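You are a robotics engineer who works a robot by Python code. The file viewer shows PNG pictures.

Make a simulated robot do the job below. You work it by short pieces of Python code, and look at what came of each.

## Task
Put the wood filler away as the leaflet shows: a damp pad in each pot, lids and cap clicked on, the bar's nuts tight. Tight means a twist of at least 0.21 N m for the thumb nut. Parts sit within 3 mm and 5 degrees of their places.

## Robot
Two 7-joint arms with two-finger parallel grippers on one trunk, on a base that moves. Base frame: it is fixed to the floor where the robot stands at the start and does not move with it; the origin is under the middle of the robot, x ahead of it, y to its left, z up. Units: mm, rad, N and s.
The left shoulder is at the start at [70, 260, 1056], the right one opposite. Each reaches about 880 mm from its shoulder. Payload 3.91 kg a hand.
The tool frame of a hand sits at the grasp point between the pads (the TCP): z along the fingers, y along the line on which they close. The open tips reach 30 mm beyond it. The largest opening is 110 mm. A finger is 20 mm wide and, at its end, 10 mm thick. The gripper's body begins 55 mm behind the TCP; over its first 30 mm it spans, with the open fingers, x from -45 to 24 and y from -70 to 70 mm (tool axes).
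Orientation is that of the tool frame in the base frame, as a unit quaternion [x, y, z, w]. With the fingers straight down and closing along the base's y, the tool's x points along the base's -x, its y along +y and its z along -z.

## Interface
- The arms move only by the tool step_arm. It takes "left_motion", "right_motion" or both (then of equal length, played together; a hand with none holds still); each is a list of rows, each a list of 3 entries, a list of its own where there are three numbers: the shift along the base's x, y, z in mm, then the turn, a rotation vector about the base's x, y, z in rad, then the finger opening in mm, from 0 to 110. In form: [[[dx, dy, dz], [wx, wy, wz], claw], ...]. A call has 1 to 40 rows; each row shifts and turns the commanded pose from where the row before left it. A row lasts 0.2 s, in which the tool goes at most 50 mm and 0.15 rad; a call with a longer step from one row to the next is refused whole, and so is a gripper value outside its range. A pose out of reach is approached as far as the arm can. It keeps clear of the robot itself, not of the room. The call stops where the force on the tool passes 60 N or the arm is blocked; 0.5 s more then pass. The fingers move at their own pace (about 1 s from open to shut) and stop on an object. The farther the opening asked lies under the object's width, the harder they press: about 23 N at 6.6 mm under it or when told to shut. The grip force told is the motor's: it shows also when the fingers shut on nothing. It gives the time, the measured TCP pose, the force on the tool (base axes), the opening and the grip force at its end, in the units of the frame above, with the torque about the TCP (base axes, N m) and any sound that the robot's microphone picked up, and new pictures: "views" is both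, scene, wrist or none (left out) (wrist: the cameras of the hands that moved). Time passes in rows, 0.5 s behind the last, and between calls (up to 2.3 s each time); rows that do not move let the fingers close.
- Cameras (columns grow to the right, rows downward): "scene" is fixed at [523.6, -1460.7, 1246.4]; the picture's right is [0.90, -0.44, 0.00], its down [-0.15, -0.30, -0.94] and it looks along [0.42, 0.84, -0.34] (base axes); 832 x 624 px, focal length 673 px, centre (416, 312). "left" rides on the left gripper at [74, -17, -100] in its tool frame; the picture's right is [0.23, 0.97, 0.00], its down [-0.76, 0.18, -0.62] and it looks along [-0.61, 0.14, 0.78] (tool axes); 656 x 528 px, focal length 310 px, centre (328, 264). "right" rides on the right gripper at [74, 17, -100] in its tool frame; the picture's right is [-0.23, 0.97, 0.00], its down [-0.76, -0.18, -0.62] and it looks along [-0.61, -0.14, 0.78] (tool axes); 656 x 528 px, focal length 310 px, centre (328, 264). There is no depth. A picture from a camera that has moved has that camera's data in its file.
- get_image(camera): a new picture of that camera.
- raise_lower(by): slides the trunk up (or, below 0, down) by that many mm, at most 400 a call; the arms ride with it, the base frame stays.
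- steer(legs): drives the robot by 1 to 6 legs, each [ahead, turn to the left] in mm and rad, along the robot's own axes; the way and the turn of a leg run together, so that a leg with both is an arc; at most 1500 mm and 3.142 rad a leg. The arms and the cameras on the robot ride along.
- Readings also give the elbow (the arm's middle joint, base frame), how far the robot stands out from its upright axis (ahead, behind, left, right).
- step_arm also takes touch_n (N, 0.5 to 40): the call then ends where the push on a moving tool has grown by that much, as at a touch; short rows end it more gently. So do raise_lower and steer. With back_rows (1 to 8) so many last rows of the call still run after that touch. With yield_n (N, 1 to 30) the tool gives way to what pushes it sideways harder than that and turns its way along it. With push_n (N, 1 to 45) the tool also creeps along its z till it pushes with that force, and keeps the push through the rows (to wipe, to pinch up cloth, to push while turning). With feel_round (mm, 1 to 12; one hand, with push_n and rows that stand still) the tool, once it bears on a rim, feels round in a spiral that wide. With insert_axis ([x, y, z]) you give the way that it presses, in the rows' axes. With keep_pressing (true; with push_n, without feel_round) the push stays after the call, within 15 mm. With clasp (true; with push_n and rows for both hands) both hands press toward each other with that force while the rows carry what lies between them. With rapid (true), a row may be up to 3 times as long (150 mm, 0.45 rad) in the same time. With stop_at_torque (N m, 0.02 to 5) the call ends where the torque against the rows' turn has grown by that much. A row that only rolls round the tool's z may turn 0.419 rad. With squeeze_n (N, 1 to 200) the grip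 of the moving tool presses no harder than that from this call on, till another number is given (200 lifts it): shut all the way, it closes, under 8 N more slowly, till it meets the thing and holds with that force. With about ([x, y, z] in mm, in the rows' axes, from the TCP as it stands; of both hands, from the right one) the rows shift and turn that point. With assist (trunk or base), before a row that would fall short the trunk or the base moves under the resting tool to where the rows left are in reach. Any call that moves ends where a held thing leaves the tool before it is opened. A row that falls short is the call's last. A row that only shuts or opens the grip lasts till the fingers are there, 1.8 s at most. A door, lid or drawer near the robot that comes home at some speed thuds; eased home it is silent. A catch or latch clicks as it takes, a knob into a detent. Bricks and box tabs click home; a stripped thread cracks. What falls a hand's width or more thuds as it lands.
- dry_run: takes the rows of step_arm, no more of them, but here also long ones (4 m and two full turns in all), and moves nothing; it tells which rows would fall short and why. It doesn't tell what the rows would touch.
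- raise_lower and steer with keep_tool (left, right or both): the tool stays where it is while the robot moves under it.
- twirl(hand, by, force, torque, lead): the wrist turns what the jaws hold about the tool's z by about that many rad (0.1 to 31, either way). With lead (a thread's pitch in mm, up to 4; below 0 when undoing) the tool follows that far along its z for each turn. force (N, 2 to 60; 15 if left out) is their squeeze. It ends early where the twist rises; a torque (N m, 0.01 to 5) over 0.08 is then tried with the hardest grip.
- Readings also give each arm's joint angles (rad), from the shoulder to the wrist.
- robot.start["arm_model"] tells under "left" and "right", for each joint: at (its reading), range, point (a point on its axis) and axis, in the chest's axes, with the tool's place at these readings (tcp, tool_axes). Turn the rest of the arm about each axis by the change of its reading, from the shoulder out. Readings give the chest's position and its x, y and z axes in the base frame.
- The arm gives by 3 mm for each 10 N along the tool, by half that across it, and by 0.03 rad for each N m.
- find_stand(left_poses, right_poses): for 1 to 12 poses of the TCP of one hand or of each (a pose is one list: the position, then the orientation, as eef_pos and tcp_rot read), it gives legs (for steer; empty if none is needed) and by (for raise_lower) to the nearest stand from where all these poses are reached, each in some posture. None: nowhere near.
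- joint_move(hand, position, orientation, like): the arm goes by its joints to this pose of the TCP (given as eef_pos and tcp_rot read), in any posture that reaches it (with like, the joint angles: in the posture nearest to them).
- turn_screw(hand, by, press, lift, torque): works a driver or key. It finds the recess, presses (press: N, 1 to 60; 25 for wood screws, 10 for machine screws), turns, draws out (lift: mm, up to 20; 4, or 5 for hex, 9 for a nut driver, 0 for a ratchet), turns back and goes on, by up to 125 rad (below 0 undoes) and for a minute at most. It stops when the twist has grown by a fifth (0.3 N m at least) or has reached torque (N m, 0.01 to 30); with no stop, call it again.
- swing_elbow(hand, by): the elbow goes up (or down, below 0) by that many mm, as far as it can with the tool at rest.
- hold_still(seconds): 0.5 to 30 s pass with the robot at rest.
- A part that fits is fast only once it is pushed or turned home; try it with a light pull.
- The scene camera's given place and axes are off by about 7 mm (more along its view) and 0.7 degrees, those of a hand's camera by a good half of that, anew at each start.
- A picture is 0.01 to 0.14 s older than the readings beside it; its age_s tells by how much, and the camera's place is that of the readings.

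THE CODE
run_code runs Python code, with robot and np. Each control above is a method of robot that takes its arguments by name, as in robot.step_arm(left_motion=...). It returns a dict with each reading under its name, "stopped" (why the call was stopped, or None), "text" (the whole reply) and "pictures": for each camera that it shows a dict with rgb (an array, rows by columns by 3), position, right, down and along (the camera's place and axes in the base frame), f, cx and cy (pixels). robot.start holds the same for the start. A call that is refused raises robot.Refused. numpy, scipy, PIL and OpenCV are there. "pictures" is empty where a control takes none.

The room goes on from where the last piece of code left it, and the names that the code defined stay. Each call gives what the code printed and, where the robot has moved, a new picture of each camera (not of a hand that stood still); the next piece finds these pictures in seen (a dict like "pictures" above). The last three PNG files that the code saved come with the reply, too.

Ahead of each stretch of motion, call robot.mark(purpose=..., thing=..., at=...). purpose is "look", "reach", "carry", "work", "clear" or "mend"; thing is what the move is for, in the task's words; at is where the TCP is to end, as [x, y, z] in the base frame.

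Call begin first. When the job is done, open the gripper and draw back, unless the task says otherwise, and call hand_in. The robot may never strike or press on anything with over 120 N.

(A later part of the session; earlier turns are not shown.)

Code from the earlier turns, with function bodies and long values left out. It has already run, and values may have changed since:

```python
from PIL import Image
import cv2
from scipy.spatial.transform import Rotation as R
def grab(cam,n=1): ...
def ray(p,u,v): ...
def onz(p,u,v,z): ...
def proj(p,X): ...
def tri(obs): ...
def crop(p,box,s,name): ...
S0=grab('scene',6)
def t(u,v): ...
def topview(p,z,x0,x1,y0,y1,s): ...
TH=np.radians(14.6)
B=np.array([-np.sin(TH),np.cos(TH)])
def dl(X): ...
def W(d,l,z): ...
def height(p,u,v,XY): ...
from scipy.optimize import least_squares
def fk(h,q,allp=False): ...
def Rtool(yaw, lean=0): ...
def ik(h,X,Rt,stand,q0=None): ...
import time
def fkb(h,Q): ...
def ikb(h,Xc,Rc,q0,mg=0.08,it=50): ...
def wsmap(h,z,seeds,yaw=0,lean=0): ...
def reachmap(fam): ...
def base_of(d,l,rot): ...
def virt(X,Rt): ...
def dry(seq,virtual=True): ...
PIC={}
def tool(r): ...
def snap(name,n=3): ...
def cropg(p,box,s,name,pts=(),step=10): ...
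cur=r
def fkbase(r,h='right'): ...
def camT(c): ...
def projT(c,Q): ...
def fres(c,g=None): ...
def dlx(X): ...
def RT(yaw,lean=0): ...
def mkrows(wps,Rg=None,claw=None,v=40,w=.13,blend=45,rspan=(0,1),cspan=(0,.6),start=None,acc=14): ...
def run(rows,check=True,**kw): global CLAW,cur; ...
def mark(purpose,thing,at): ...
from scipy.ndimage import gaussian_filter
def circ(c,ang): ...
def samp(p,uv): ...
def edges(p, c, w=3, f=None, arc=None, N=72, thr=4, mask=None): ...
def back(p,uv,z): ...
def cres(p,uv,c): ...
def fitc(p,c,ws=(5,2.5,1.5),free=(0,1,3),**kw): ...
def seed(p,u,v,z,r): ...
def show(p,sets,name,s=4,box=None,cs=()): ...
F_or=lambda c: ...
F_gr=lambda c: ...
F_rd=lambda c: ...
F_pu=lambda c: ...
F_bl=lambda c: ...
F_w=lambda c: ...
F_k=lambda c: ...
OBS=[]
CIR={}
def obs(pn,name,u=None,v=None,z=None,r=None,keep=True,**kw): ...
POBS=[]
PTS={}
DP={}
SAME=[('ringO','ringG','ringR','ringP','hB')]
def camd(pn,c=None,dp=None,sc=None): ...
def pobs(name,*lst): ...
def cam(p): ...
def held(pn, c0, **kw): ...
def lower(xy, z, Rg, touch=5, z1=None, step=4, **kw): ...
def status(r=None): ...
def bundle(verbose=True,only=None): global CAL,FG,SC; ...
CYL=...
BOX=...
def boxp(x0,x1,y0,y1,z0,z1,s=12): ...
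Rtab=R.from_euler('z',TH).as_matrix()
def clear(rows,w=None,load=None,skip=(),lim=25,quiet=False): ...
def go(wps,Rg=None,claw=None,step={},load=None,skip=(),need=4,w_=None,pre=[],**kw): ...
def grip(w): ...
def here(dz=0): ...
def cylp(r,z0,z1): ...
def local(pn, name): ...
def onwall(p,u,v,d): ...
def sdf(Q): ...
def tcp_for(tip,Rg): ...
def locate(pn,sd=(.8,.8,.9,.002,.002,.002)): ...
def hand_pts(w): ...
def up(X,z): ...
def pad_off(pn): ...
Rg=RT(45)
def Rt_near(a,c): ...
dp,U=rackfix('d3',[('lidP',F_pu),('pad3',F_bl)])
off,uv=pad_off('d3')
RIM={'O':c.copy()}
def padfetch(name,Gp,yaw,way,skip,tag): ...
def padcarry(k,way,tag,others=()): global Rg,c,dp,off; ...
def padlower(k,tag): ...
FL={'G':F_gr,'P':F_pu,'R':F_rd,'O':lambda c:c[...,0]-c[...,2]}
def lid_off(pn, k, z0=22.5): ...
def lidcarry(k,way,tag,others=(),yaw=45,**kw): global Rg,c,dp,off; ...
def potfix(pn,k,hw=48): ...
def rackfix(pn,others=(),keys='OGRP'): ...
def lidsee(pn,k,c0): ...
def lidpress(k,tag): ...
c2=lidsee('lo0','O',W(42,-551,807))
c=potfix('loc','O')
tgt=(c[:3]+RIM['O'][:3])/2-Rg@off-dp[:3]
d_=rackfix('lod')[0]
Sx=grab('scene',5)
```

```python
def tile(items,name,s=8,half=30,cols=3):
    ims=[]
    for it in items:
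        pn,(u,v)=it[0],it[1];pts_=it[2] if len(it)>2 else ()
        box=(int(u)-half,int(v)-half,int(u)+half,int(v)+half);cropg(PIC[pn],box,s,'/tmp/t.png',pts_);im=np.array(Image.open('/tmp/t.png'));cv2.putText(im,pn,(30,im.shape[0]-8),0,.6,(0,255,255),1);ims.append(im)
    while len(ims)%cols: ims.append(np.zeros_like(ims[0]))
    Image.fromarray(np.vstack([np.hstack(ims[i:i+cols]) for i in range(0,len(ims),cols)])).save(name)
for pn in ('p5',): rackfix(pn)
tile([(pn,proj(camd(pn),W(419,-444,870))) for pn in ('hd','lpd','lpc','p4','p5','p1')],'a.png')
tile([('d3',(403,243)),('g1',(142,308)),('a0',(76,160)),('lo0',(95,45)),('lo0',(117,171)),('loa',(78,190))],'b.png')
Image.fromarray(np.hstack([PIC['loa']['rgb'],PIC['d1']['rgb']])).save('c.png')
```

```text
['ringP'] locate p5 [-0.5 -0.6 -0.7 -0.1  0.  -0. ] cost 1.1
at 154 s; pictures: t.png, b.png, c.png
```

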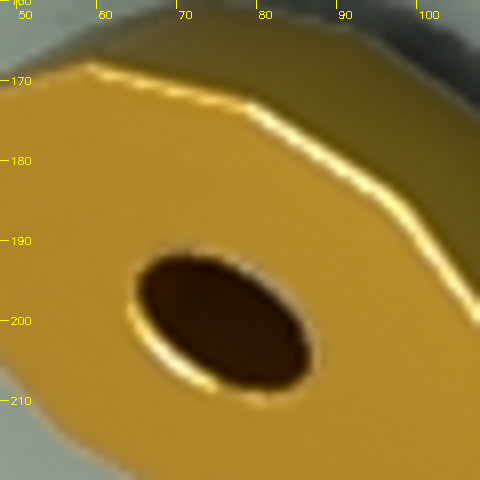

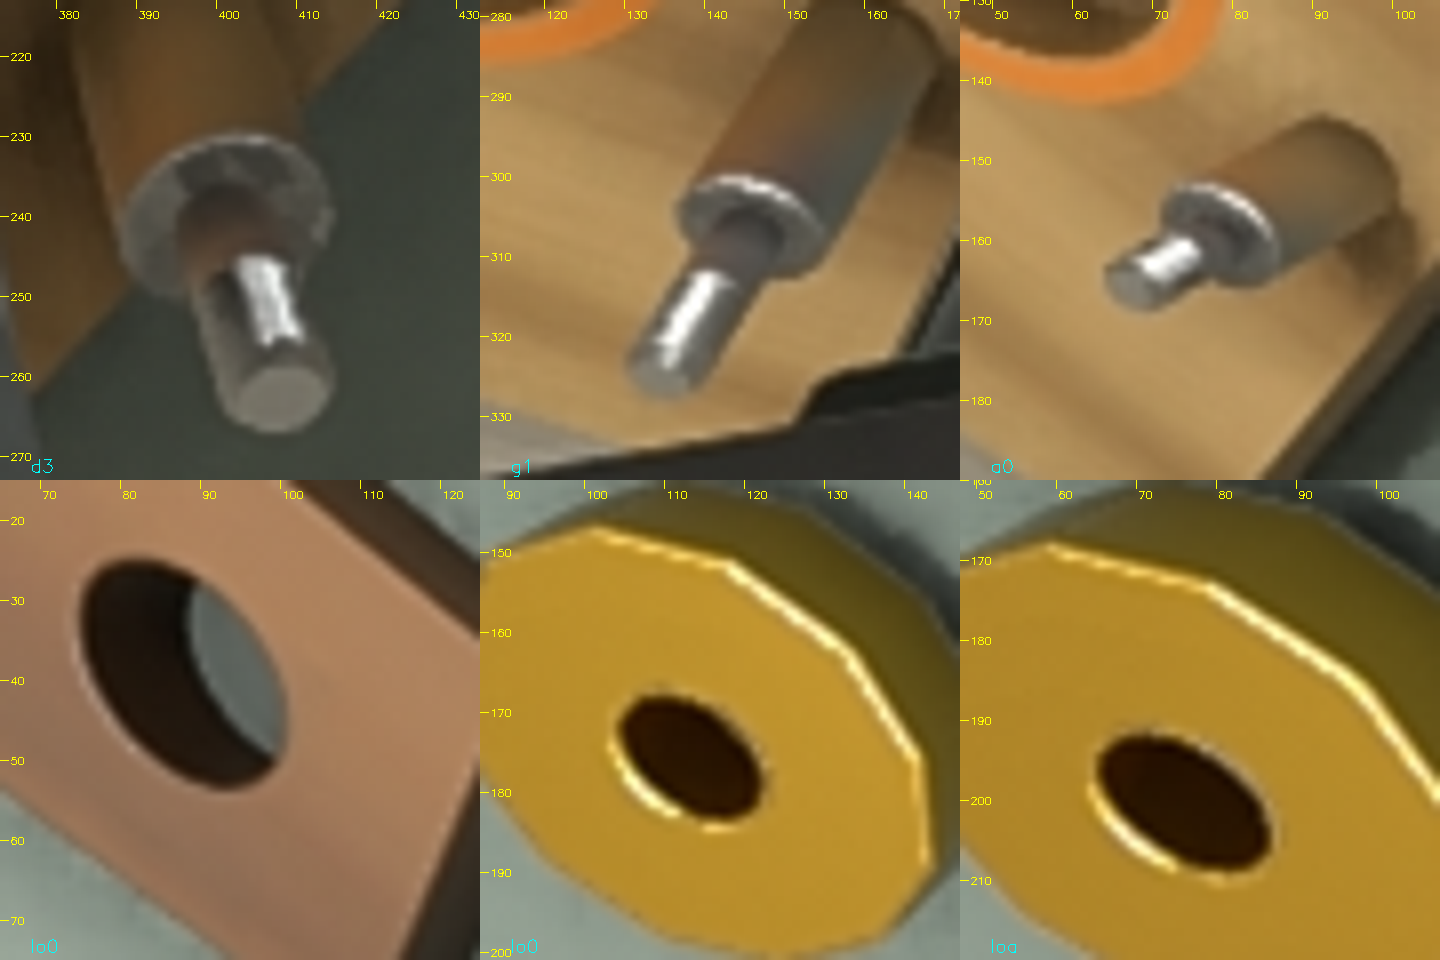

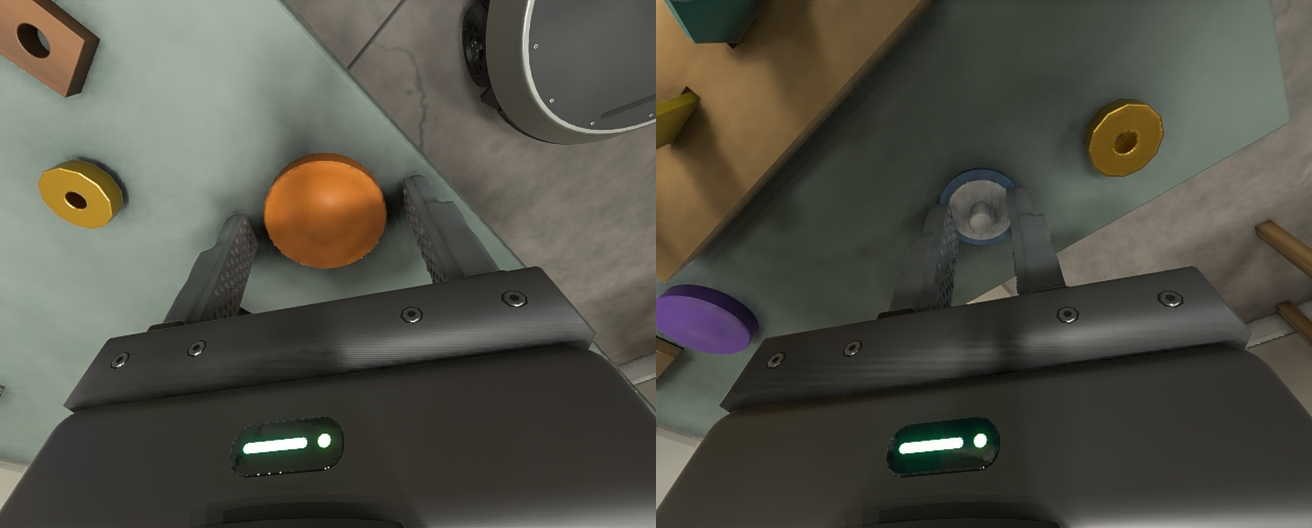

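View /workdir/runs/start0/a.png

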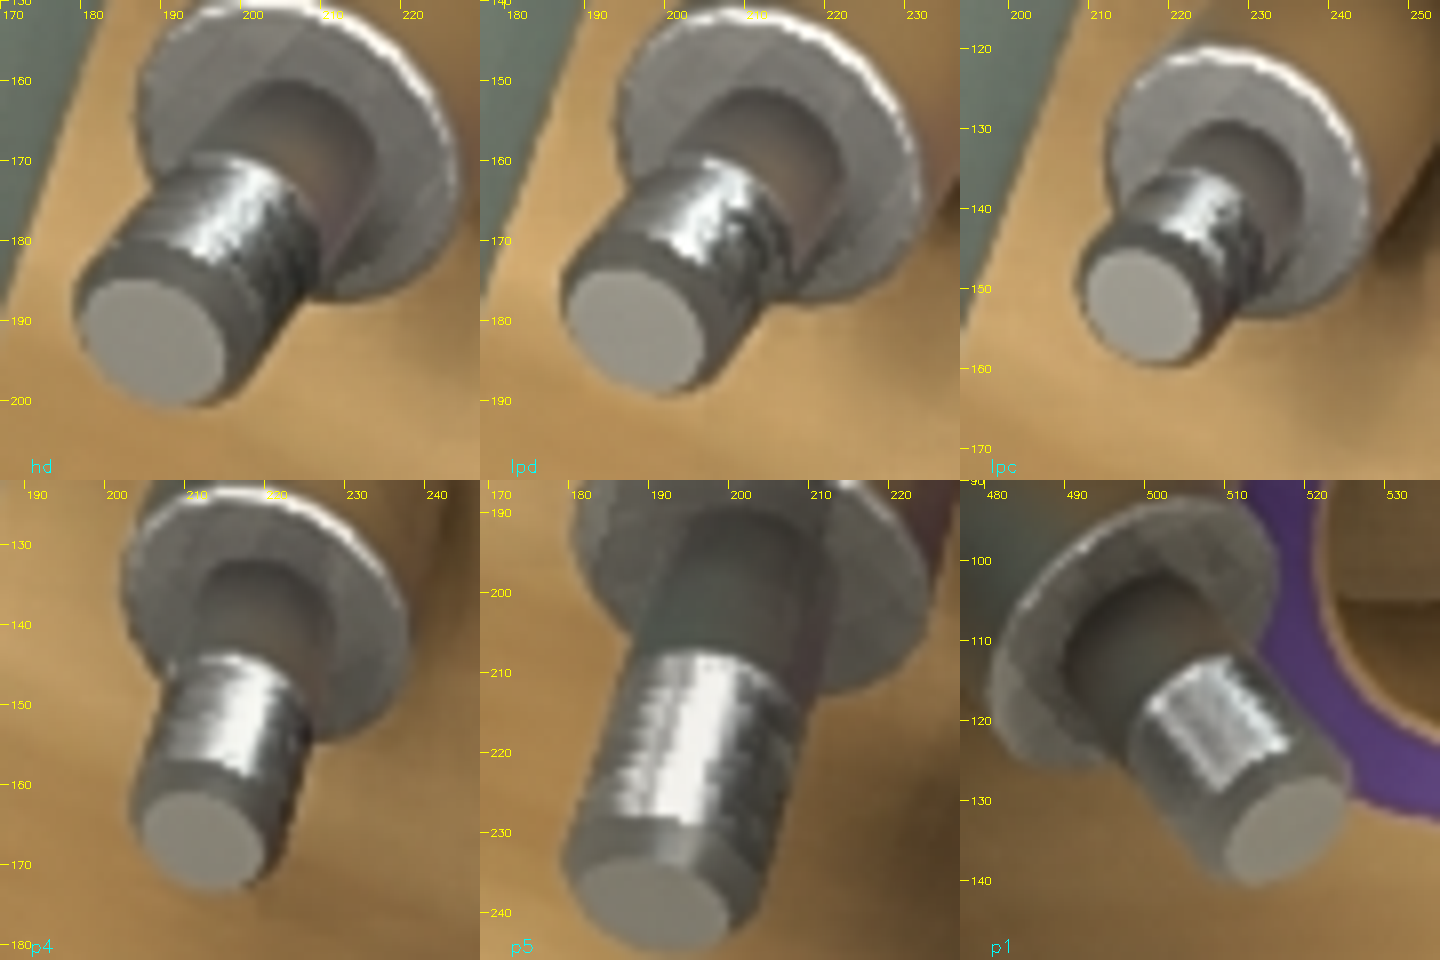

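```python
OBS[:]=[o for o in OBS if len(o[2])>=8]
obs('p5','lidG',f=F_gr,arc=('far',100))
pobs('studRtip',('hd',188.9,192.75),('lpd',196.5,181.5),('lpc',216.9,152.4),('p4',212.4,167),('p5',190.6,238.9),('p1',517.75,133.5),('S',458.8,277.3))
pobs('studLtip',('d3',407.75,262.75),('g1',134.75,325.5),('a0',68.25,166.2))
SAME.append(('studLtip','studRtip'));SAME.append(('nutA','nutB'))
obs('lo0','barL',88,39,804,6,f=F_k,ws=(4,2,1.5));obs('loa','barL',33.5,40.5,804,6,f=F_k,ws=(4,2,1.5))
obs('lo0','nutB',113.3,175.7,810,4,f=F_k,ws=(3,2,1.5));obs('loa','nutB',76,200.3,810,4,f=F_k,ws=(3,2,1.5))
obs('d1','nutA',469.5,142,810,4,f=F_k,ws=(3,2,1.5));obs('r0','nutA',612.4,226.7,810,4,f=F_k,ws=(2,1.5,1))
obs('d1','lidP',f=F_pu,arc=('far',70));obs('d1','pad1',f=F_bl,arc=('far',20))
OBS[:]=[o for o in OBS if len(o[2])>=8]
for pn in ('lo0','loa'):
    p=camd(pn);c_=np.r_[W(41.5,-550,806.9),29.35];uv=edges(p,c_,3,f=FL['O'],arc=('far',60));OBS.append((pn,'lidO',uv));CIR['lidO']=c_
for n,uv in {'barL':(383,419.5),'nutB':(397.5,397.3),'nutA':(189.5,302.2)}.items(): POBS.append(('S',n,np.array(uv)))
t0=time.time();bundle(only=['studLtip','studRtip','barL','nutA','nutB','ringO','ringG','ringR','ringP','hB','lidO','lo0','loa','d1']);print(time.time()-t0)
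print('stud span',np.linalg.norm(PTS['studLtip']-PTS['studRtip']))
S=camd('S');cropg(S0,(560,520,620,570),14,'a.png');cropg(S0,(425,420,525,500),12,'b.png')
```

```text
p5 lidG [ 325.7 -302.8  806.8] r 29.21 n 41 e 0.16
lo0 barL [  55.3 -672.9  804. ] r 4.98 n 72 e 0.11
loa barL [  55.3 -673.2  804. ] r 4.99 n 72 e 0.12
lo0 nutB [ 106.  -642.6  810. ] r 4.23 n 72 e 0.20
loa nutB [ 106.  -642.6  810. ] r 4.22 n 72 e 0.24
d1 nutA [ 60.1 -36.2 810. ] r 4.51 n 64 e 0.28
r0 nutA [ 61.6 -36.  810. ] r 3.59 n 72 e 0.22
d1 lidP [328.  -94.8 806.9] r 28.57 n 23 e 0.20
d1 pad1 [129.7 -44.9 800.7] r 21.29 n 9 e 0.05
cost 187.2 CAL [ 1.2004  1.7144 -6.6449 -0.0001 -0.0027  0.003 ] SC [-4.652  1.791  1.116  0.005  0.008 -0.004]
  barL [  53.5 -671.3  807.8] r 4.86 sd [0.8 0.6 1.3 0.1]
  hB [ 491.4 -162.4  829.4] r 17.82 sd [0.3 0.3 0.6 0.1]
  lidO [  40.7 -550.7  807.5] r 29.70 sd [0.4 0.5 0.7 0.2]
  nutA [ 60.3 -37.1 812.9] r 4.34 sd [0.4 0.4 1.  0. ]
  nutB [ 103.8 -641.9  812.9] r 4.14 sd [0.9 0.4 1.  0. ]
  ringG [ 420.6 -239.3  829.6] r 33.26 sd [0.2 0.2 0.6 0. ]
  ringO [ 421.5 -164.2  829.5] r 33.50 sd [0.2 0.3 0.6 0.1]
  ringP [ 419.1 -389.2  829.6] r 33.40 sd [0.3 0.2 0.6 0. ]
  ringR [ 419.9 -314.2  829.6] r 33.34 sd [0.2 0.2 0.6 0. ]
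  studLtip [ 422.1 -108.5  881.8] sd [0.4 0.4 0.7]
  studRtip [ 418.5 -444.6  881.8] sd [0.4 0.2 0.7]
{'d1': [-0.2, 0.4, 0.2, -0.0, -1.2, 1.1], 'lo0': [-0.1, -0.0, -0.0, -0.0, 0.1, 0.0], 'loa': [0.2, 0.0, 0.1, 0.1, -0.3, 0.1]}
3.360980987548828
stud span 336.1306787822641
at 154 s; pictures: a.png, b.png
```

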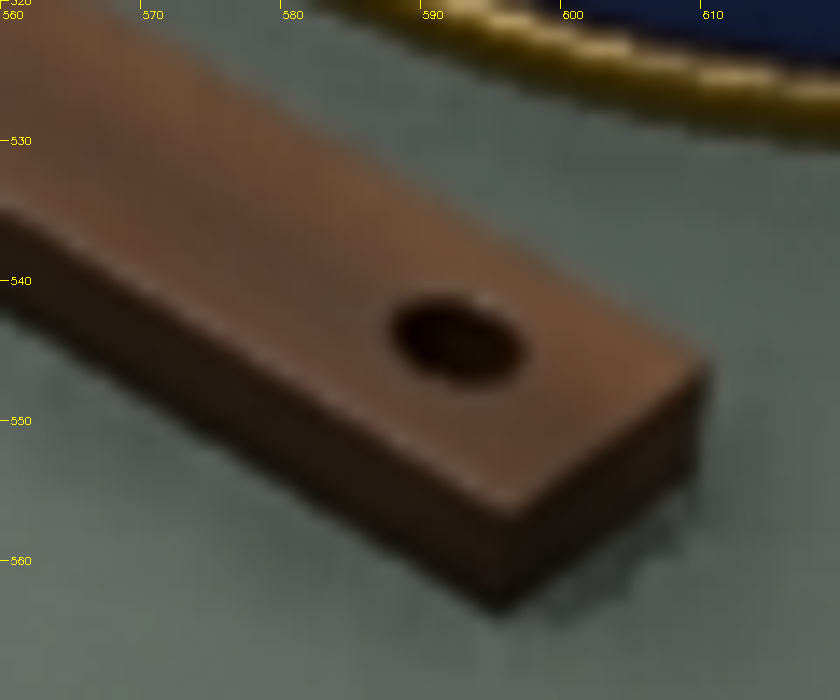

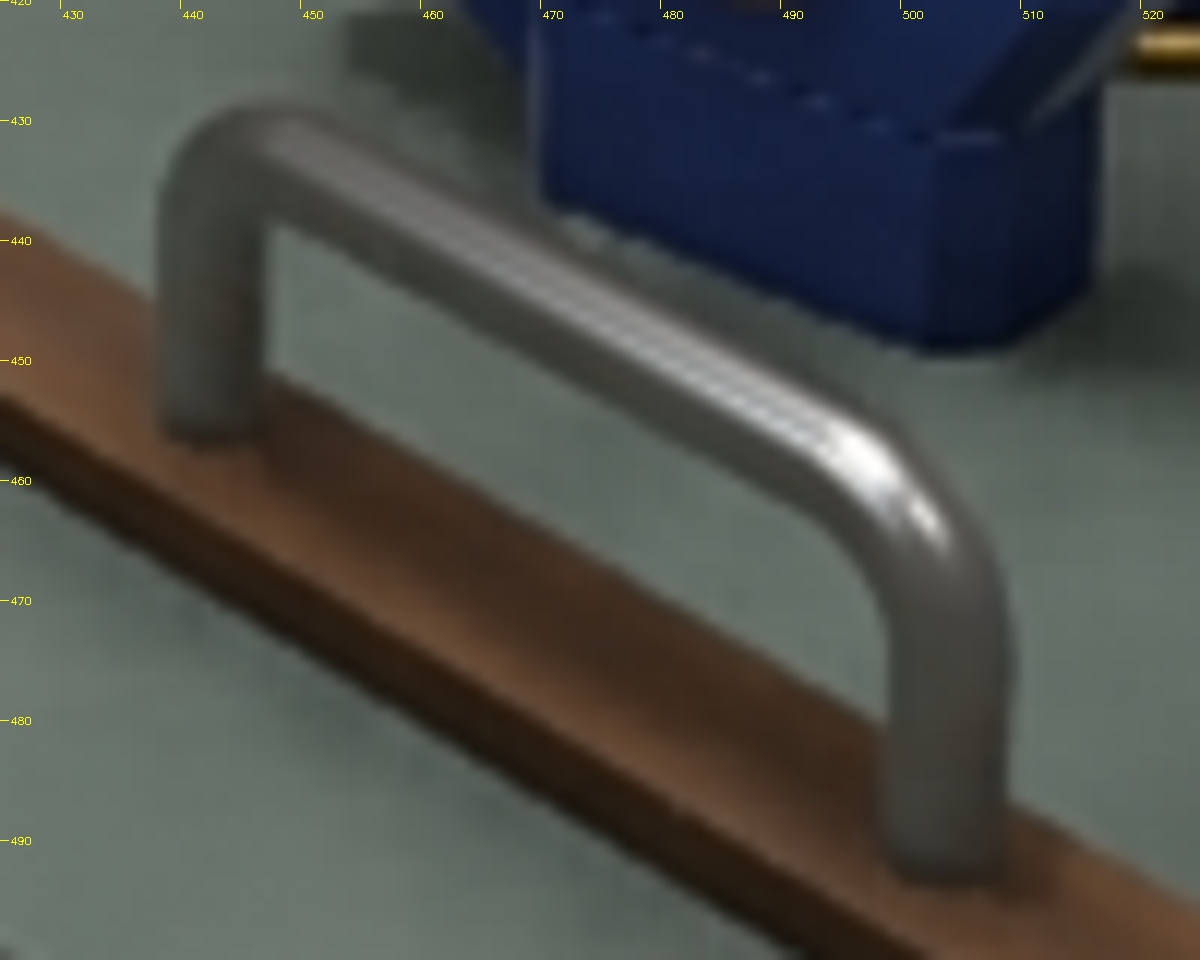

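```python
S=camd('S');ZT=796.8
bR=onz(S,592.6,544.4,807);bL=onz(S,383,419.5,807);print('holes',dl(bL),dl(bR),np.linalg.norm(bR-bL))
l1=onz(S,442.5,455,807);l2=onz(S,503.6,491,807);print('legs',dl(l1),dl(l2))
print('tube',dl(onwall(S,475,447,dl(l1)[0])))
for uv in [(470,436.5),(502,449),(508,449),(516,443)]: print('toy base',dl(onz(S,*uv,ZT)))
for d_ in (140,):
    for uv in [(456.8,375),(473.4,344.5),(488,341.5),(502.5,353),(517.3,365)]: print('peg',dl(onwall(S,*uv,d_)))
CYL['potO']=(421.6,-164.5,29.5,859)
def RB(roll): # yaw 90, wrist leaning toward the robot round the bar's axis
    return R.from_rotvec(np.r_[B,0]*np.radians(-roll)).as_matrix()@RT(90)
print(Rtab.T@RB(12)[:,2])
def dry2(seq):
    X,Rt=tool(cur);rows=[]
    for x,r in seq:
        rows.append([list(x-X),list(R.from_matrix(r@Rt.T).as_rotvec()),60]);X,Rt=x,r
    return robot.dry_run(right_motion=rows)['text'][:260]
for ro in (0,12):
    Rg=RB(ro)
    print(ro,dry2([(here(60),RT(45)),(W(235,-330,940),RT(55)),(W(80,-400,915),RT(65)),(W(50,-600,925),RT(80)),(W(50,-839,930),Rg),(W(50,-839,862),Rg),(W(50,-839,960),Rg),(W(60,-770,1110),Rg),(W(160,-620,1115),Rg),(W(250,-500,1110),Rg),(W(400,-300,1000),Rg),(W(420,-276,950),Rg),(W(420,-276,915),Rg)]))
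```

```text
holes [  54.7 -670.2  807. ] [   50.6 -1006.7   807. ] 336.4706305065296
legs [  53.2 -788.4  807. ] [  52.6 -888.1  807. ]
tube [  53.2 -842.4  842.3]
toy base [ 122.1 -767.7  796.8]
toy base [ 130.  -816.4  796.8]
toy base [ 135.6 -821.5  796.8]
toy base [ 154.2 -818.6  796.8]
peg [ 140.  -723.7  864.4]
peg [ 140.  -753.2  917.4]
peg [ 140.  -778.3  929.1]
peg [ 140.  -802.7  921.3]
peg [ 140.  -826.9  913.2]
[ 0.20791169 -0.         -0.9781476 ]
0 right hand would fall short: row 8 (row 8: joint 2, 3 at its end (1 is at the shoulder); short by 30.0 mm and 0.0 rad; another posture of the arm reaches the last pose; with assist the robot looks for a place from which the rows are in reach)
12 right hand would fall short: row 5, 6, 7, 8, 9 (row 5: joint 2, 3 at its end (1 is at the shoulder); short by 84.0 mm and 0.105 rad; another posture of the arm reaches the last pose; with assist the robot looks for a place from which the rows are in reach)
at 154 s; pictures: scene
```

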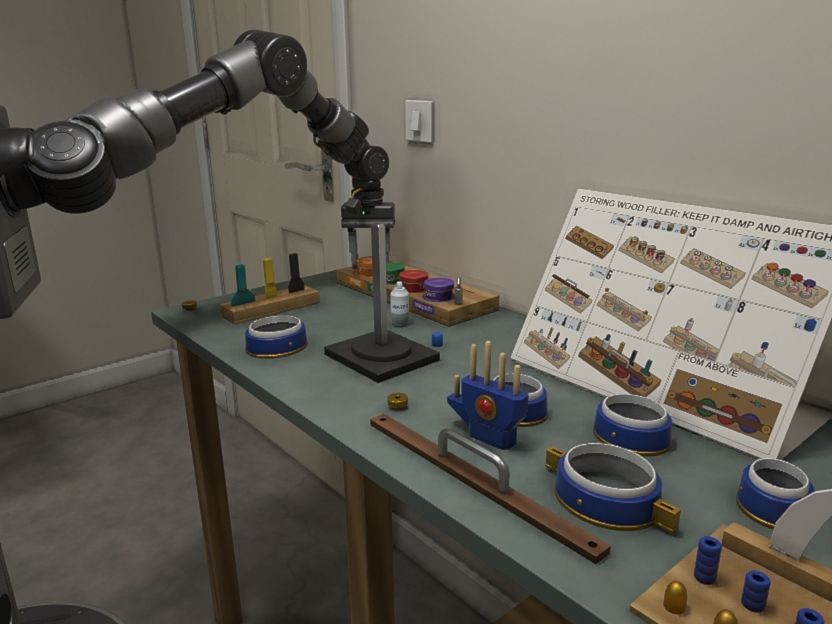

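```python
Rg=RT(90)
pre=[(here(60),RT(45)),(W(235,-330,940),RT(55)),(W(80,-400,915),RT(65)),(W(50,-600,925),RT(80)),(W(53,-839,930),Rg),(W(53,-839,862),Rg)]
for way in ([(53,-839,960),(100,-800,1030),(160,-720,1110),(250,-560,1115),(400,-300,1000),(420,-276,950)],
            [(53,-839,980),(130,-790,1040),(200,-730,1080),(230,-660,1110),(270,-560,1100),(400,-300,1000),(420,-276,950)],
            [(53,-839,980),(130,-790,1020),(230,-730,1020),(310,-660,1010),(330,-560,1000),(400,-300,990),(420,-276,950)]):
    print(dry2(pre+[(W(*w_),Rg) for w_ in way]))
print('behind post approach',dry2([(here(70),RT(45)),(W(360,-400,965),RT(45)),(W(340,-570,975),RT(50)),(W(180,-680,985),RT(80)),(W(53,-800,970),Rg),(W(53,-839,930),Rg),(W(53,-839,862),Rg)]+[(W(*w_),Rg) for w_ in way]))
```

```text
every row is in reach
every row is in reach
every row is in reach
behind post approach every row is in reach
at 154 s; pictures: scene
```

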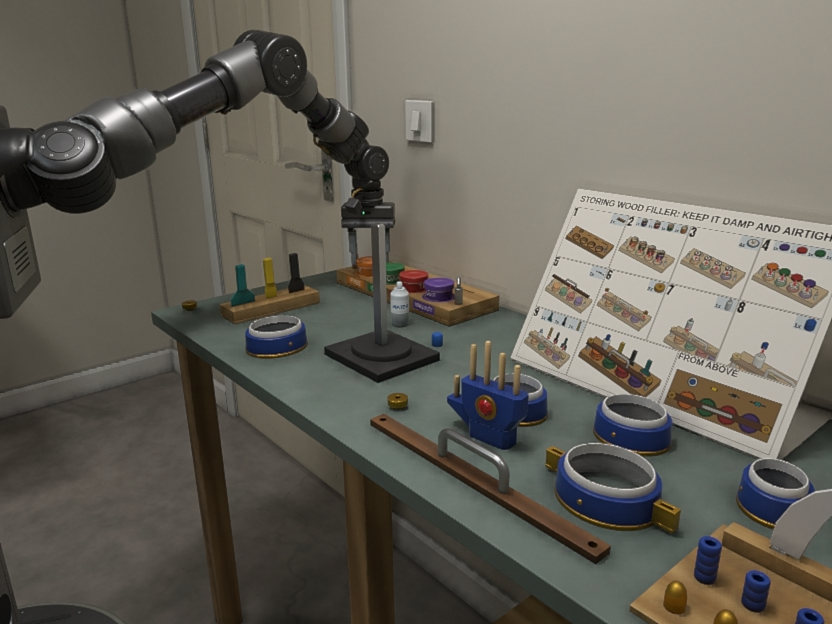

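```python
BOX['hand']=(122,160,-832,-718,931)
mark('clear','orange lid',here(45));grip(72)
mark('reach','bar',W(53,-839,862))
go([here(80),W(365,-400,975),W(335,-580,990),W(170,-700,1000),W(53,-839,975)],RT(90),claw=40,cspan=(.15,1),rspan=(.1,.9),skip=['potO'],v=42,blend=70)
p=snap('b0');cropg(p,(230,0,430,310),4,'a.png',step=20)
```

```text
t 155.2 tcp [ 420.8 -164.   880.7] yaw 45.1 zax [-0.    -0.006 -1.   ] F [0.0, -0.5, -0.4] [0.09, -0.15, 1.17] M [-0.01, -0.04, 0.02] w 72.1 ff 0.0 q [-0.801, 2.258, -0.487, 1.234, -0.208, 0.789, 2.36] elb [ 183.3 -213.9 1261.7] cz 1124.2  
clear {('fing', 'studL'): 23, ('fing', 'potG'): 13, ('fing', 'hand'): 21} q end [ 0.91  2.48 -2.57  0.99 -0.25  1.08  0.17] elb [ -51.5 -571.9 1281.3]
t 160.3 tcp [  53.7 -838.1  976. ] yaw 89.9 zax [ 0.001  0.006 -1.   ] F [0.2, -0.3, 0.4]  M [0.0, 0.0, -0.01] w 40.1 ff 0.1 q [0.911, 2.478, -2.58, 0.986, -0.213, 1.087, 0.201] elb [ -52.6 -571.2 1279.9] cz 1125.6
at 160 s; pictures: scene, right, a.png
```

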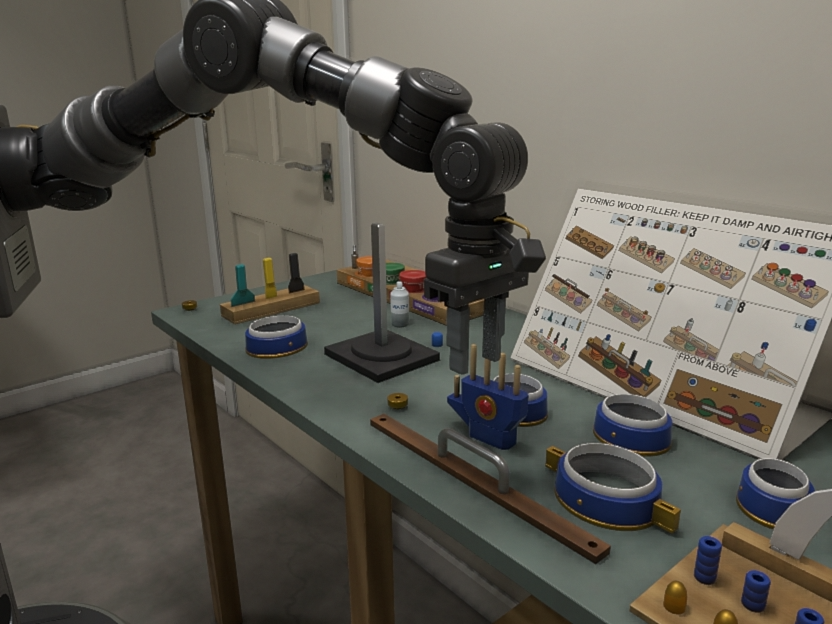

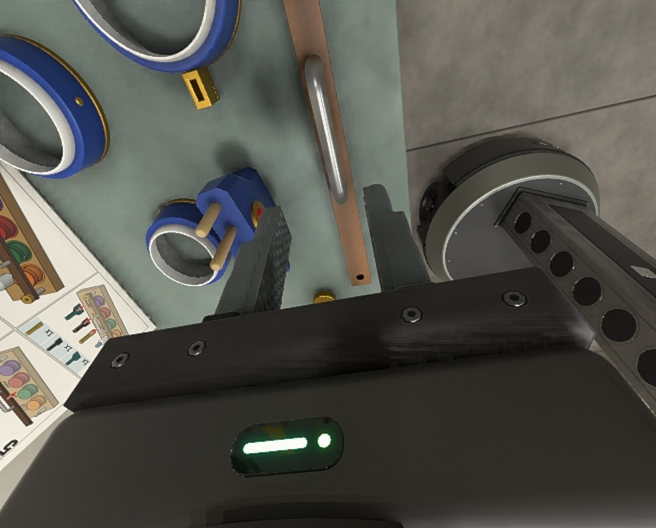

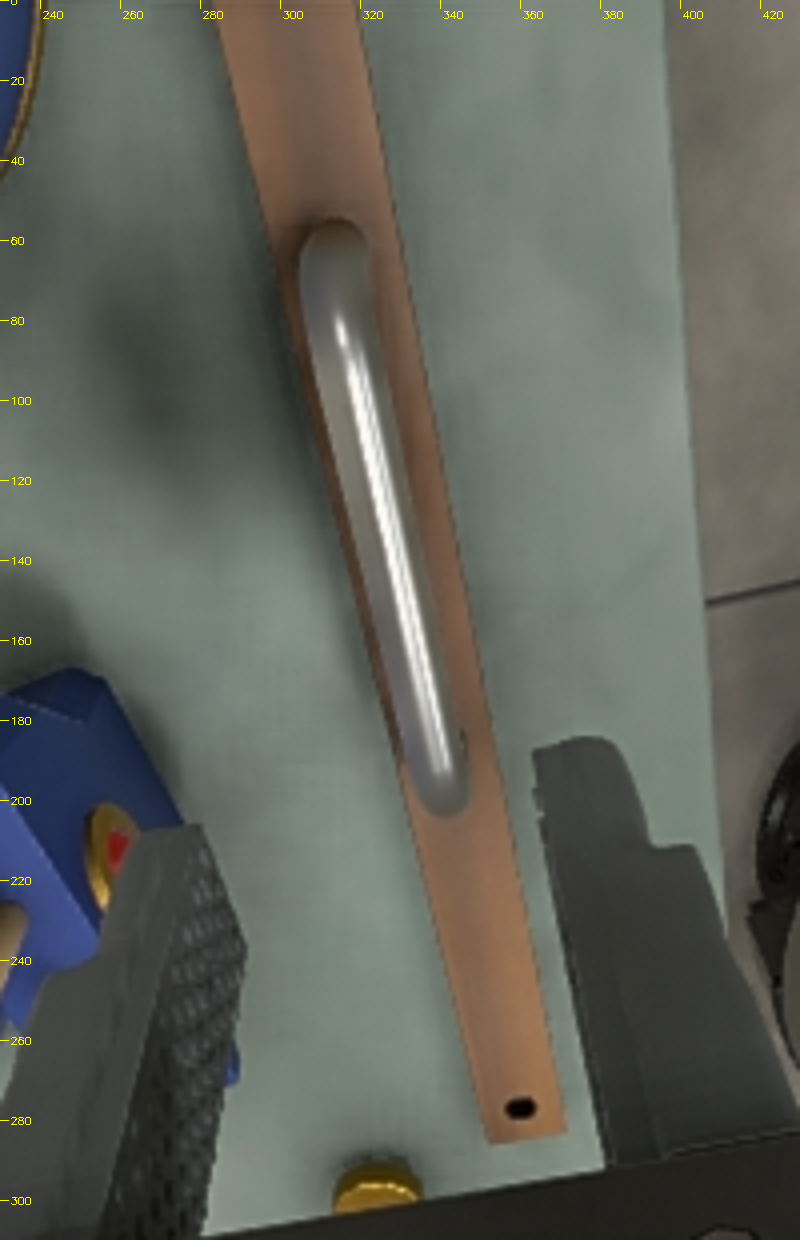

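```python
def ledges(p,X0,X1,inside,w,f,N=40,thr=3):
    T_=np.linspace(0,1,N)[:,None];uv=proj(p,X0+(X1-X0)*T_);tg=uv[-1]-uv[0];tg/=np.linalg.norm(tg);n=np.array([tg[1],-tg[0]])
    if (proj(p,inside)-uv[N//2])@n>0: n=-n
    ss=np.arange(-w-1,w+1.01,.25)
    pr=np.mean([samp(p,uv[:,None]+ss[None,:,None]*n+k*tg) for k in (-1,0,1)],0)
    g=np.linalg.norm(gaussian_filter(pr,(0,2,0),order=(0,1,0)),axis=2)*4 if f is None else -gaussian_filter(f(pr),(0,2),order=(0,1))*4
    out=[]
    for i in range(N):
        j=4+np.argmax(g[i,4:-4])
        if g[i,j]<thr or j in (4,len(ss)-5): continue
        dd=g[i,j-1]-2*g[i,j]+g[i,j+1];q=uv[i]+n*(ss[j]+(.125*(g[i,j-1]-g[i,j+1])/dd if dd<0 else 0))
        if 2<q[0]<654 and 2<q[1]<526: out.append(q)
    return np.array(out).reshape(-1,2)
F_wood=lambda c:(c[...,0]-c[...,1])
def barfit(p,c0,psi,z,spans,hw=12.,f=F_wood,freez=False,thr=2):
    # c0: point on the centre line; psi: direction of the bar's axis relative to the table's l axis
    x=np.array([0,psi,z if freez else hw])
    def geo(x):
        e=np.array([-np.sin(TH+x[1]),np.cos(TH+x[1]),0]);n=np.array([e[1],-e[0],0]);return up(c0,x[2] if freez else z)+n*x[0],e,n,(hw if freez else x[2])
    for w in (5,2.5,1.5):
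        c,e,n,h=geo(x);E_=[(sg,ledges(p,c+e*a+n*sg*h,c+e*b_+n*sg*h,c+e*(a+b_)/2,w,f,thr=thr)) for sg,a,b_ in spans]
        def res(x):
            c,e,n,h=geo(x);o=[]
            for sg,uv in E_:
                X,sc=back(p,uv,c[2]);o.append(((X-c)@n-sg*h)/sc)
            return np.concatenate(o)
        s=least_squares(res,x,loss='cauchy',f_scale=.4,x_scale=[1,.01,1]);x=s.x
    c,e,n,h=geo(x);print('bar',dl(c),'psi %.3f deg'%np.degrees(x[1]),'hw %.2f'%h,[len(u_) for _,u_ in E_],'e %.2f'%np.median(np.abs(s.fun)))
    return c,x[1],h,np.concatenate([u_ for _,u_ in E_])
a=camd('b0')
cb,psi,hw,uv=barfit(a,W(53,-839,807),-.01,807,[(1,-80,175),(-1,-80,175)])
ch,uv2,e=fitc(a,seed(a,360,277,807,4.9),f=F_k,ws=(2,1.5));print('hole',dl(ch[:3]),ch[3],e)
cl,uv3,e=fitc(a,np.r_[W(52.6,-889,807),6],f=lambda c:c[...,2]-c[...,0],arc=('near',60),free=(0,1),ws=(3,1.5),thr=1);print('leg',dl(cl[:3]),e)
cropg(a,(280,0,380,100),10,'a.png',np.r_[uv,uv3])
```

```text
bar [  51.5 -839.   807. ] psi -0.597 deg hw 12.05 [40, 40] e 0.03
hole [  53.3 -668.9  807. ] 4.304195432446914 0.15074294589069473
leg [  50.8 -889.4  807. ] 0.28109125038442223
at 160 s; pictures: a.png
```

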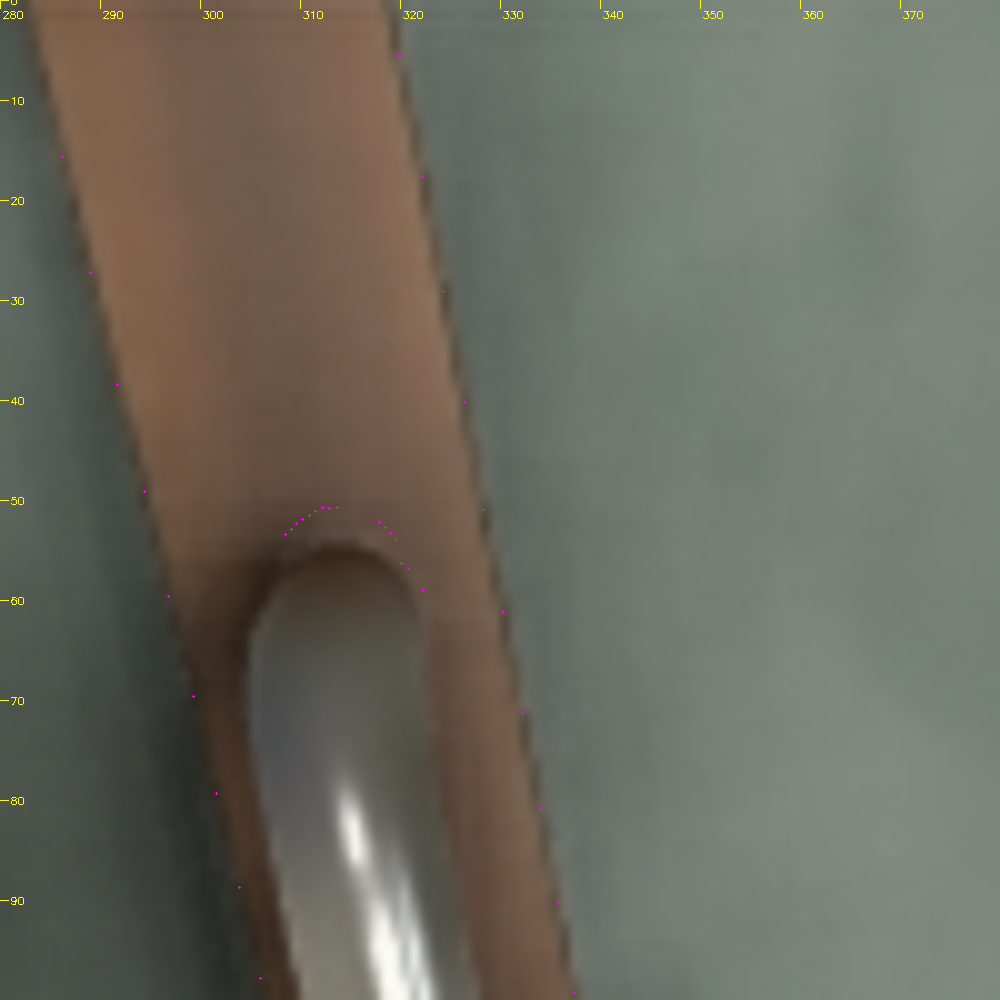

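```python
cl,uv3,e=fitc(a,np.r_[W(51,-886.8,807),6],f=F_k,arc=('near',60),free=(0,1),ws=(2,1.5),thr=1);print('leg',dl(cl[:3]),e,len(uv3))
YB=90+np.degrees(psi)
tg=W(51.5,-837.3,861)
go([up(tg,920),tg],RT(YB),v=28,need=0,skip=['hand'])
p=snap('b1');cropg(p,(240,0,420,310),4,'a.png',step=20)
```

```text
leg [  51.  -887.3  807. ] 0.08021283100472279 24
clear {} q end [ 1.18  2.45 -2.57  0.96 -0.48  0.87  0.01] elb [ -55.7 -600.4 1209.6]
t 161.9 tcp [  50.  -839.7  859.4] yaw 89.5 zax [ 0.    -0.007 -1.   ] F [0.5, -0.5, -0.6]  M [0.0, 0.02, -0.01] w 40.1 ff 0.2 q [1.176, 2.452, -2.581, 0.955, -0.457, 0.873, 0.021] elb [ -53.7 -599.8 1205.6] cz 1125.6
at 162 s; pictures: scene, right, a.png
```

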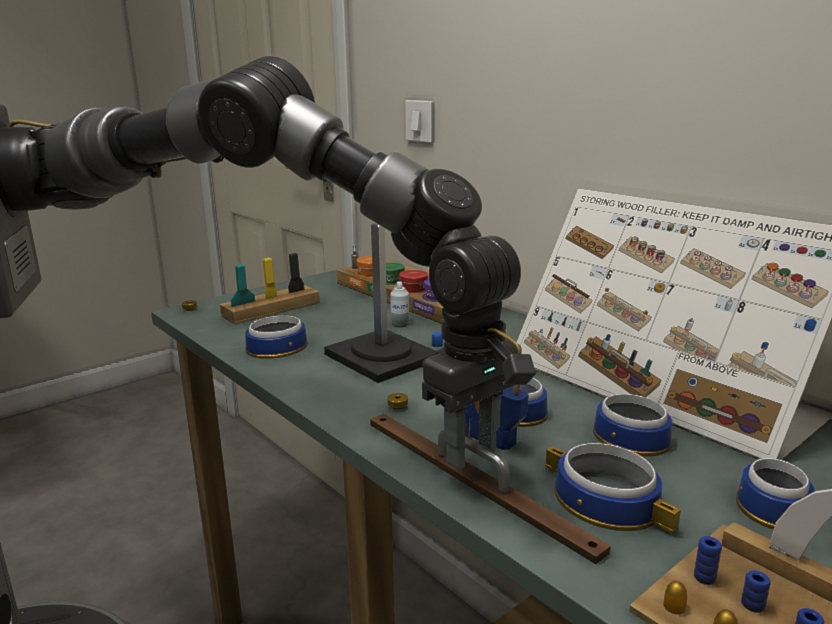

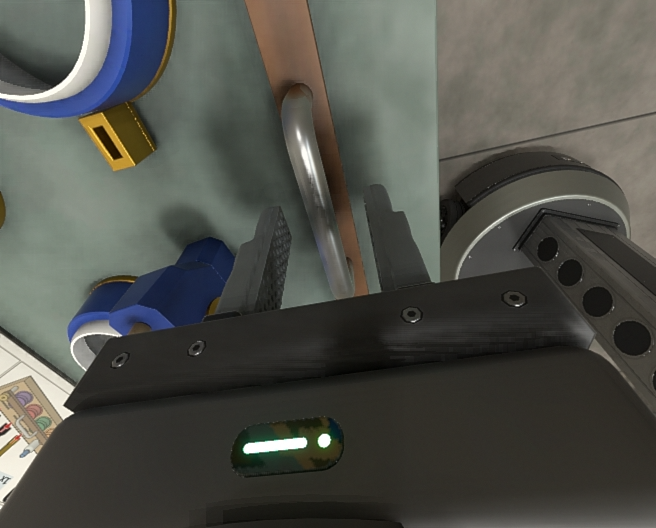

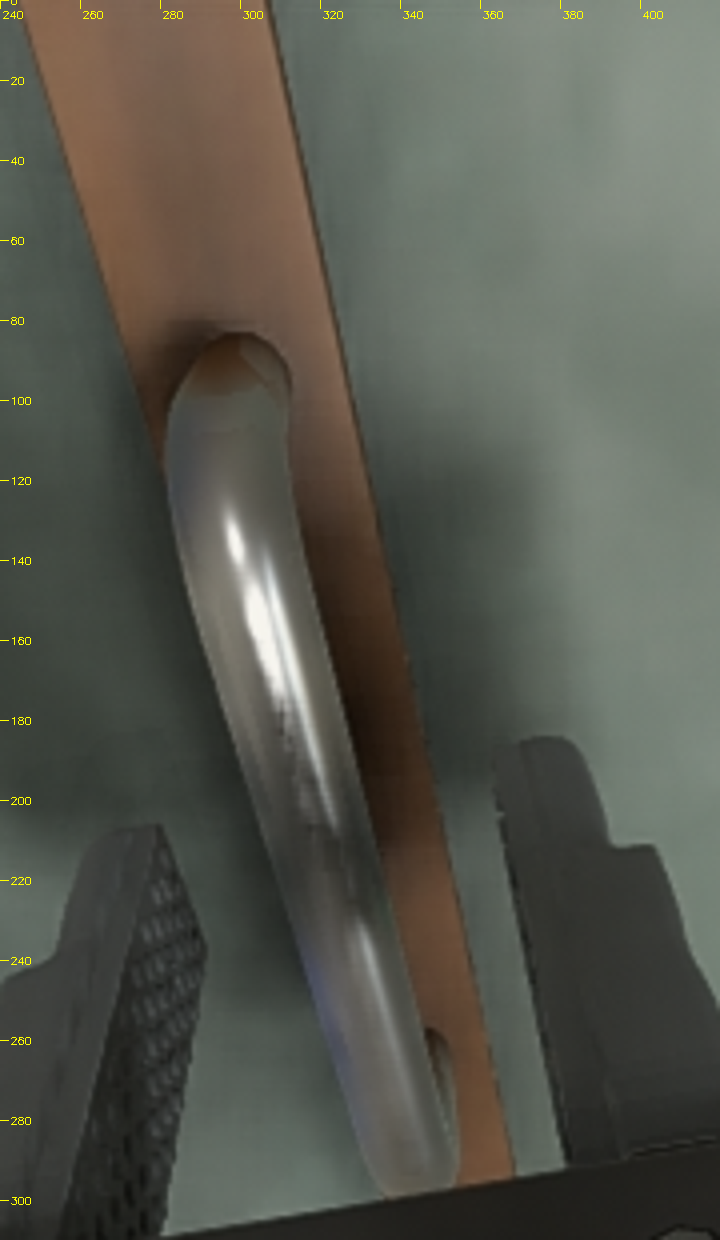

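```python
a=camd('b1');X,Rt=tool(cur)
cb,psi,hw,uv=barfit(a,W(51.5,-839,807),-.0104,807,[(1,-85,-47),(-1,-85,60)])
cl,uv3,e=fitc(a,np.r_[W(51,-888.3,807),6],f=None,arc=('near',75),free=(0,1,3),ws=(3,1.5),thr=1);print('leg',dl(cl[:3]),cl[3],e,len(uv3))
print('far leg edge',dl(onz(a,347.3,256.8,807)),dl(onz(a,351.5,260,807)))
print('bar centre line in tool',Rt.T@(cb-X),'handle level',Rt.T@(cb+[0,0,35]-X))
cropg(a,(265,65,335,135),12,'a.png',np.r_[uv,uv3])
```

```text
bar [  50. -839.  807.] psi -0.583 deg hw 12.02 [40, 39] e 0.05
leg [  49.5 -889.9  807. ] 5.752244223046994 0.24999082327321953 13
far leg edge [  47.1 -794.7  807. ] [  45.  -791.5  807. ]
bar centre line in tool [-1.12209036  0.07897359 52.39325286] handle level [-0.87049132  0.06029777 17.39416217]
at 162 s; pictures: a.png
```

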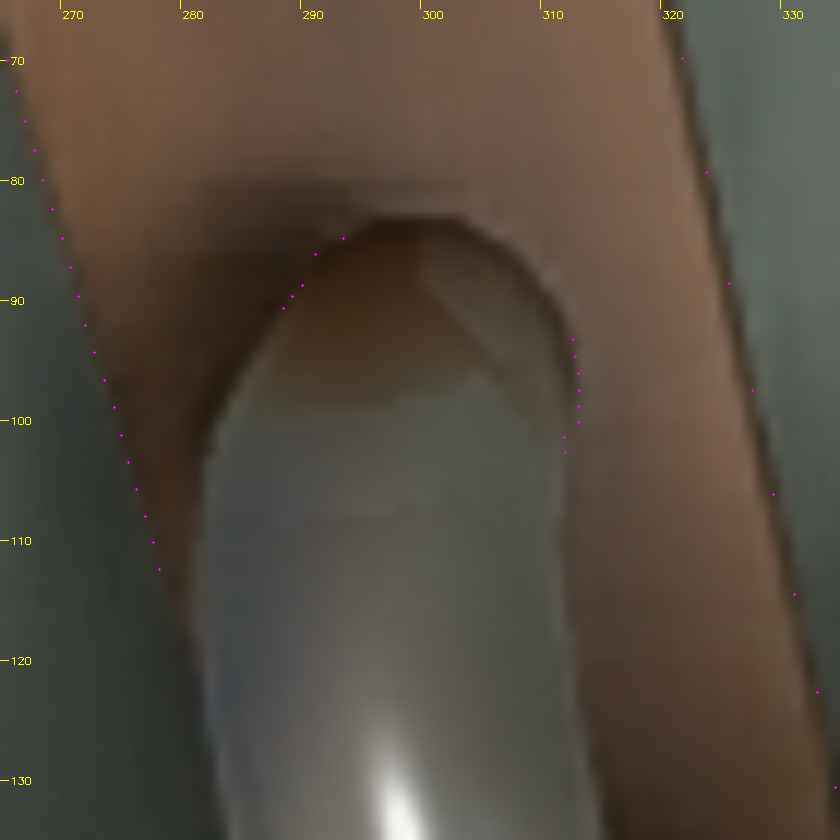

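```python
def bar_in_hand(pn,zg=52.4):
    a=camd(pn);X,Rt=tool(PIC[pn]['r']);d_=DP.get(pn,np.zeros(6));X=X+d_[:3];Rt=R.from_rotvec(d_[3:]).as_matrix()@Rt
    Rl=Rtab.T@Rt;ps=np.arctan2(-Rl[0,1],Rl[1,1])-np.pi/2
    c0=X+Rt@[0,0,zg]
    cb,psi,hw,uv=barfit(a,c0,ps,c0[2],[(1,-85,-47),(-1,-85,-22)],hw=12.03,freez=True,f=None)
    e=np.array([-np.sin(TH+psi),np.cos(TH+psi),0])
    cl,uv3,er=fitc(a,np.r_[cb-e*50.3,6],f=F_k,arc=('near',45),free=(0,1),ws=(3,1.5),thr=1.5)
    mid=cb+e*((cl[:3]-cb)@e+50)
    print('mid',dl(mid),'in tool',np.round(Rt.T@(mid-X),2),'yaw rel %.3f'%np.degrees(psi-ps),'leg lateral %.2f'%((cl[:3]-cb)@np.array([e[1],-e[0],0])),len(uv3))
    return Rt.T@(mid-X),Rt.T@e,np.r_[uv,uv3]
o1,e1,uv=bar_in_hand('b1')
grip(0);snap('b2');o2,e2,uv=bar_in_hand('b2')
cropg(PIC['b2'],(230,0,400,230),5,'a.png',uv,step=20)
```

```text
bar [  50.7 -840.1  801.9] psi -0.622 deg hw 12.03 [40, 37] e 0.09
mid [  50.7 -838.9  801.9] in tool [-1.2  -0.63 57.52] yaw rel -0.151 leg lateral 0.04 19
t 162.9 tcp [  50.  -839.3  859.7] yaw 89.5 zax [ 0.    -0.007 -1.   ] F [-0.6, 0.6, 0.1] [-0.29, 0.18, -0.03] M [0.0, -0.03, -0.05] w 11.0 ff 22.6 q [1.176, 2.452, -2.578, 0.955, -0.461, 0.871, 0.019] elb [ -55.  -599.6 1207.6] cz 1125.6  
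bar [  50.6 -839.7  801.9] psi -0.632 deg hw 12.03 [40, 37] e 0.09
mid [  50.6 -838.9  801.9] in tool [-0.78 -0.65 57.81] yaw rel -0.162 leg lateral 0.04 19
at 163 s; pictures: scene, right, a.png
```

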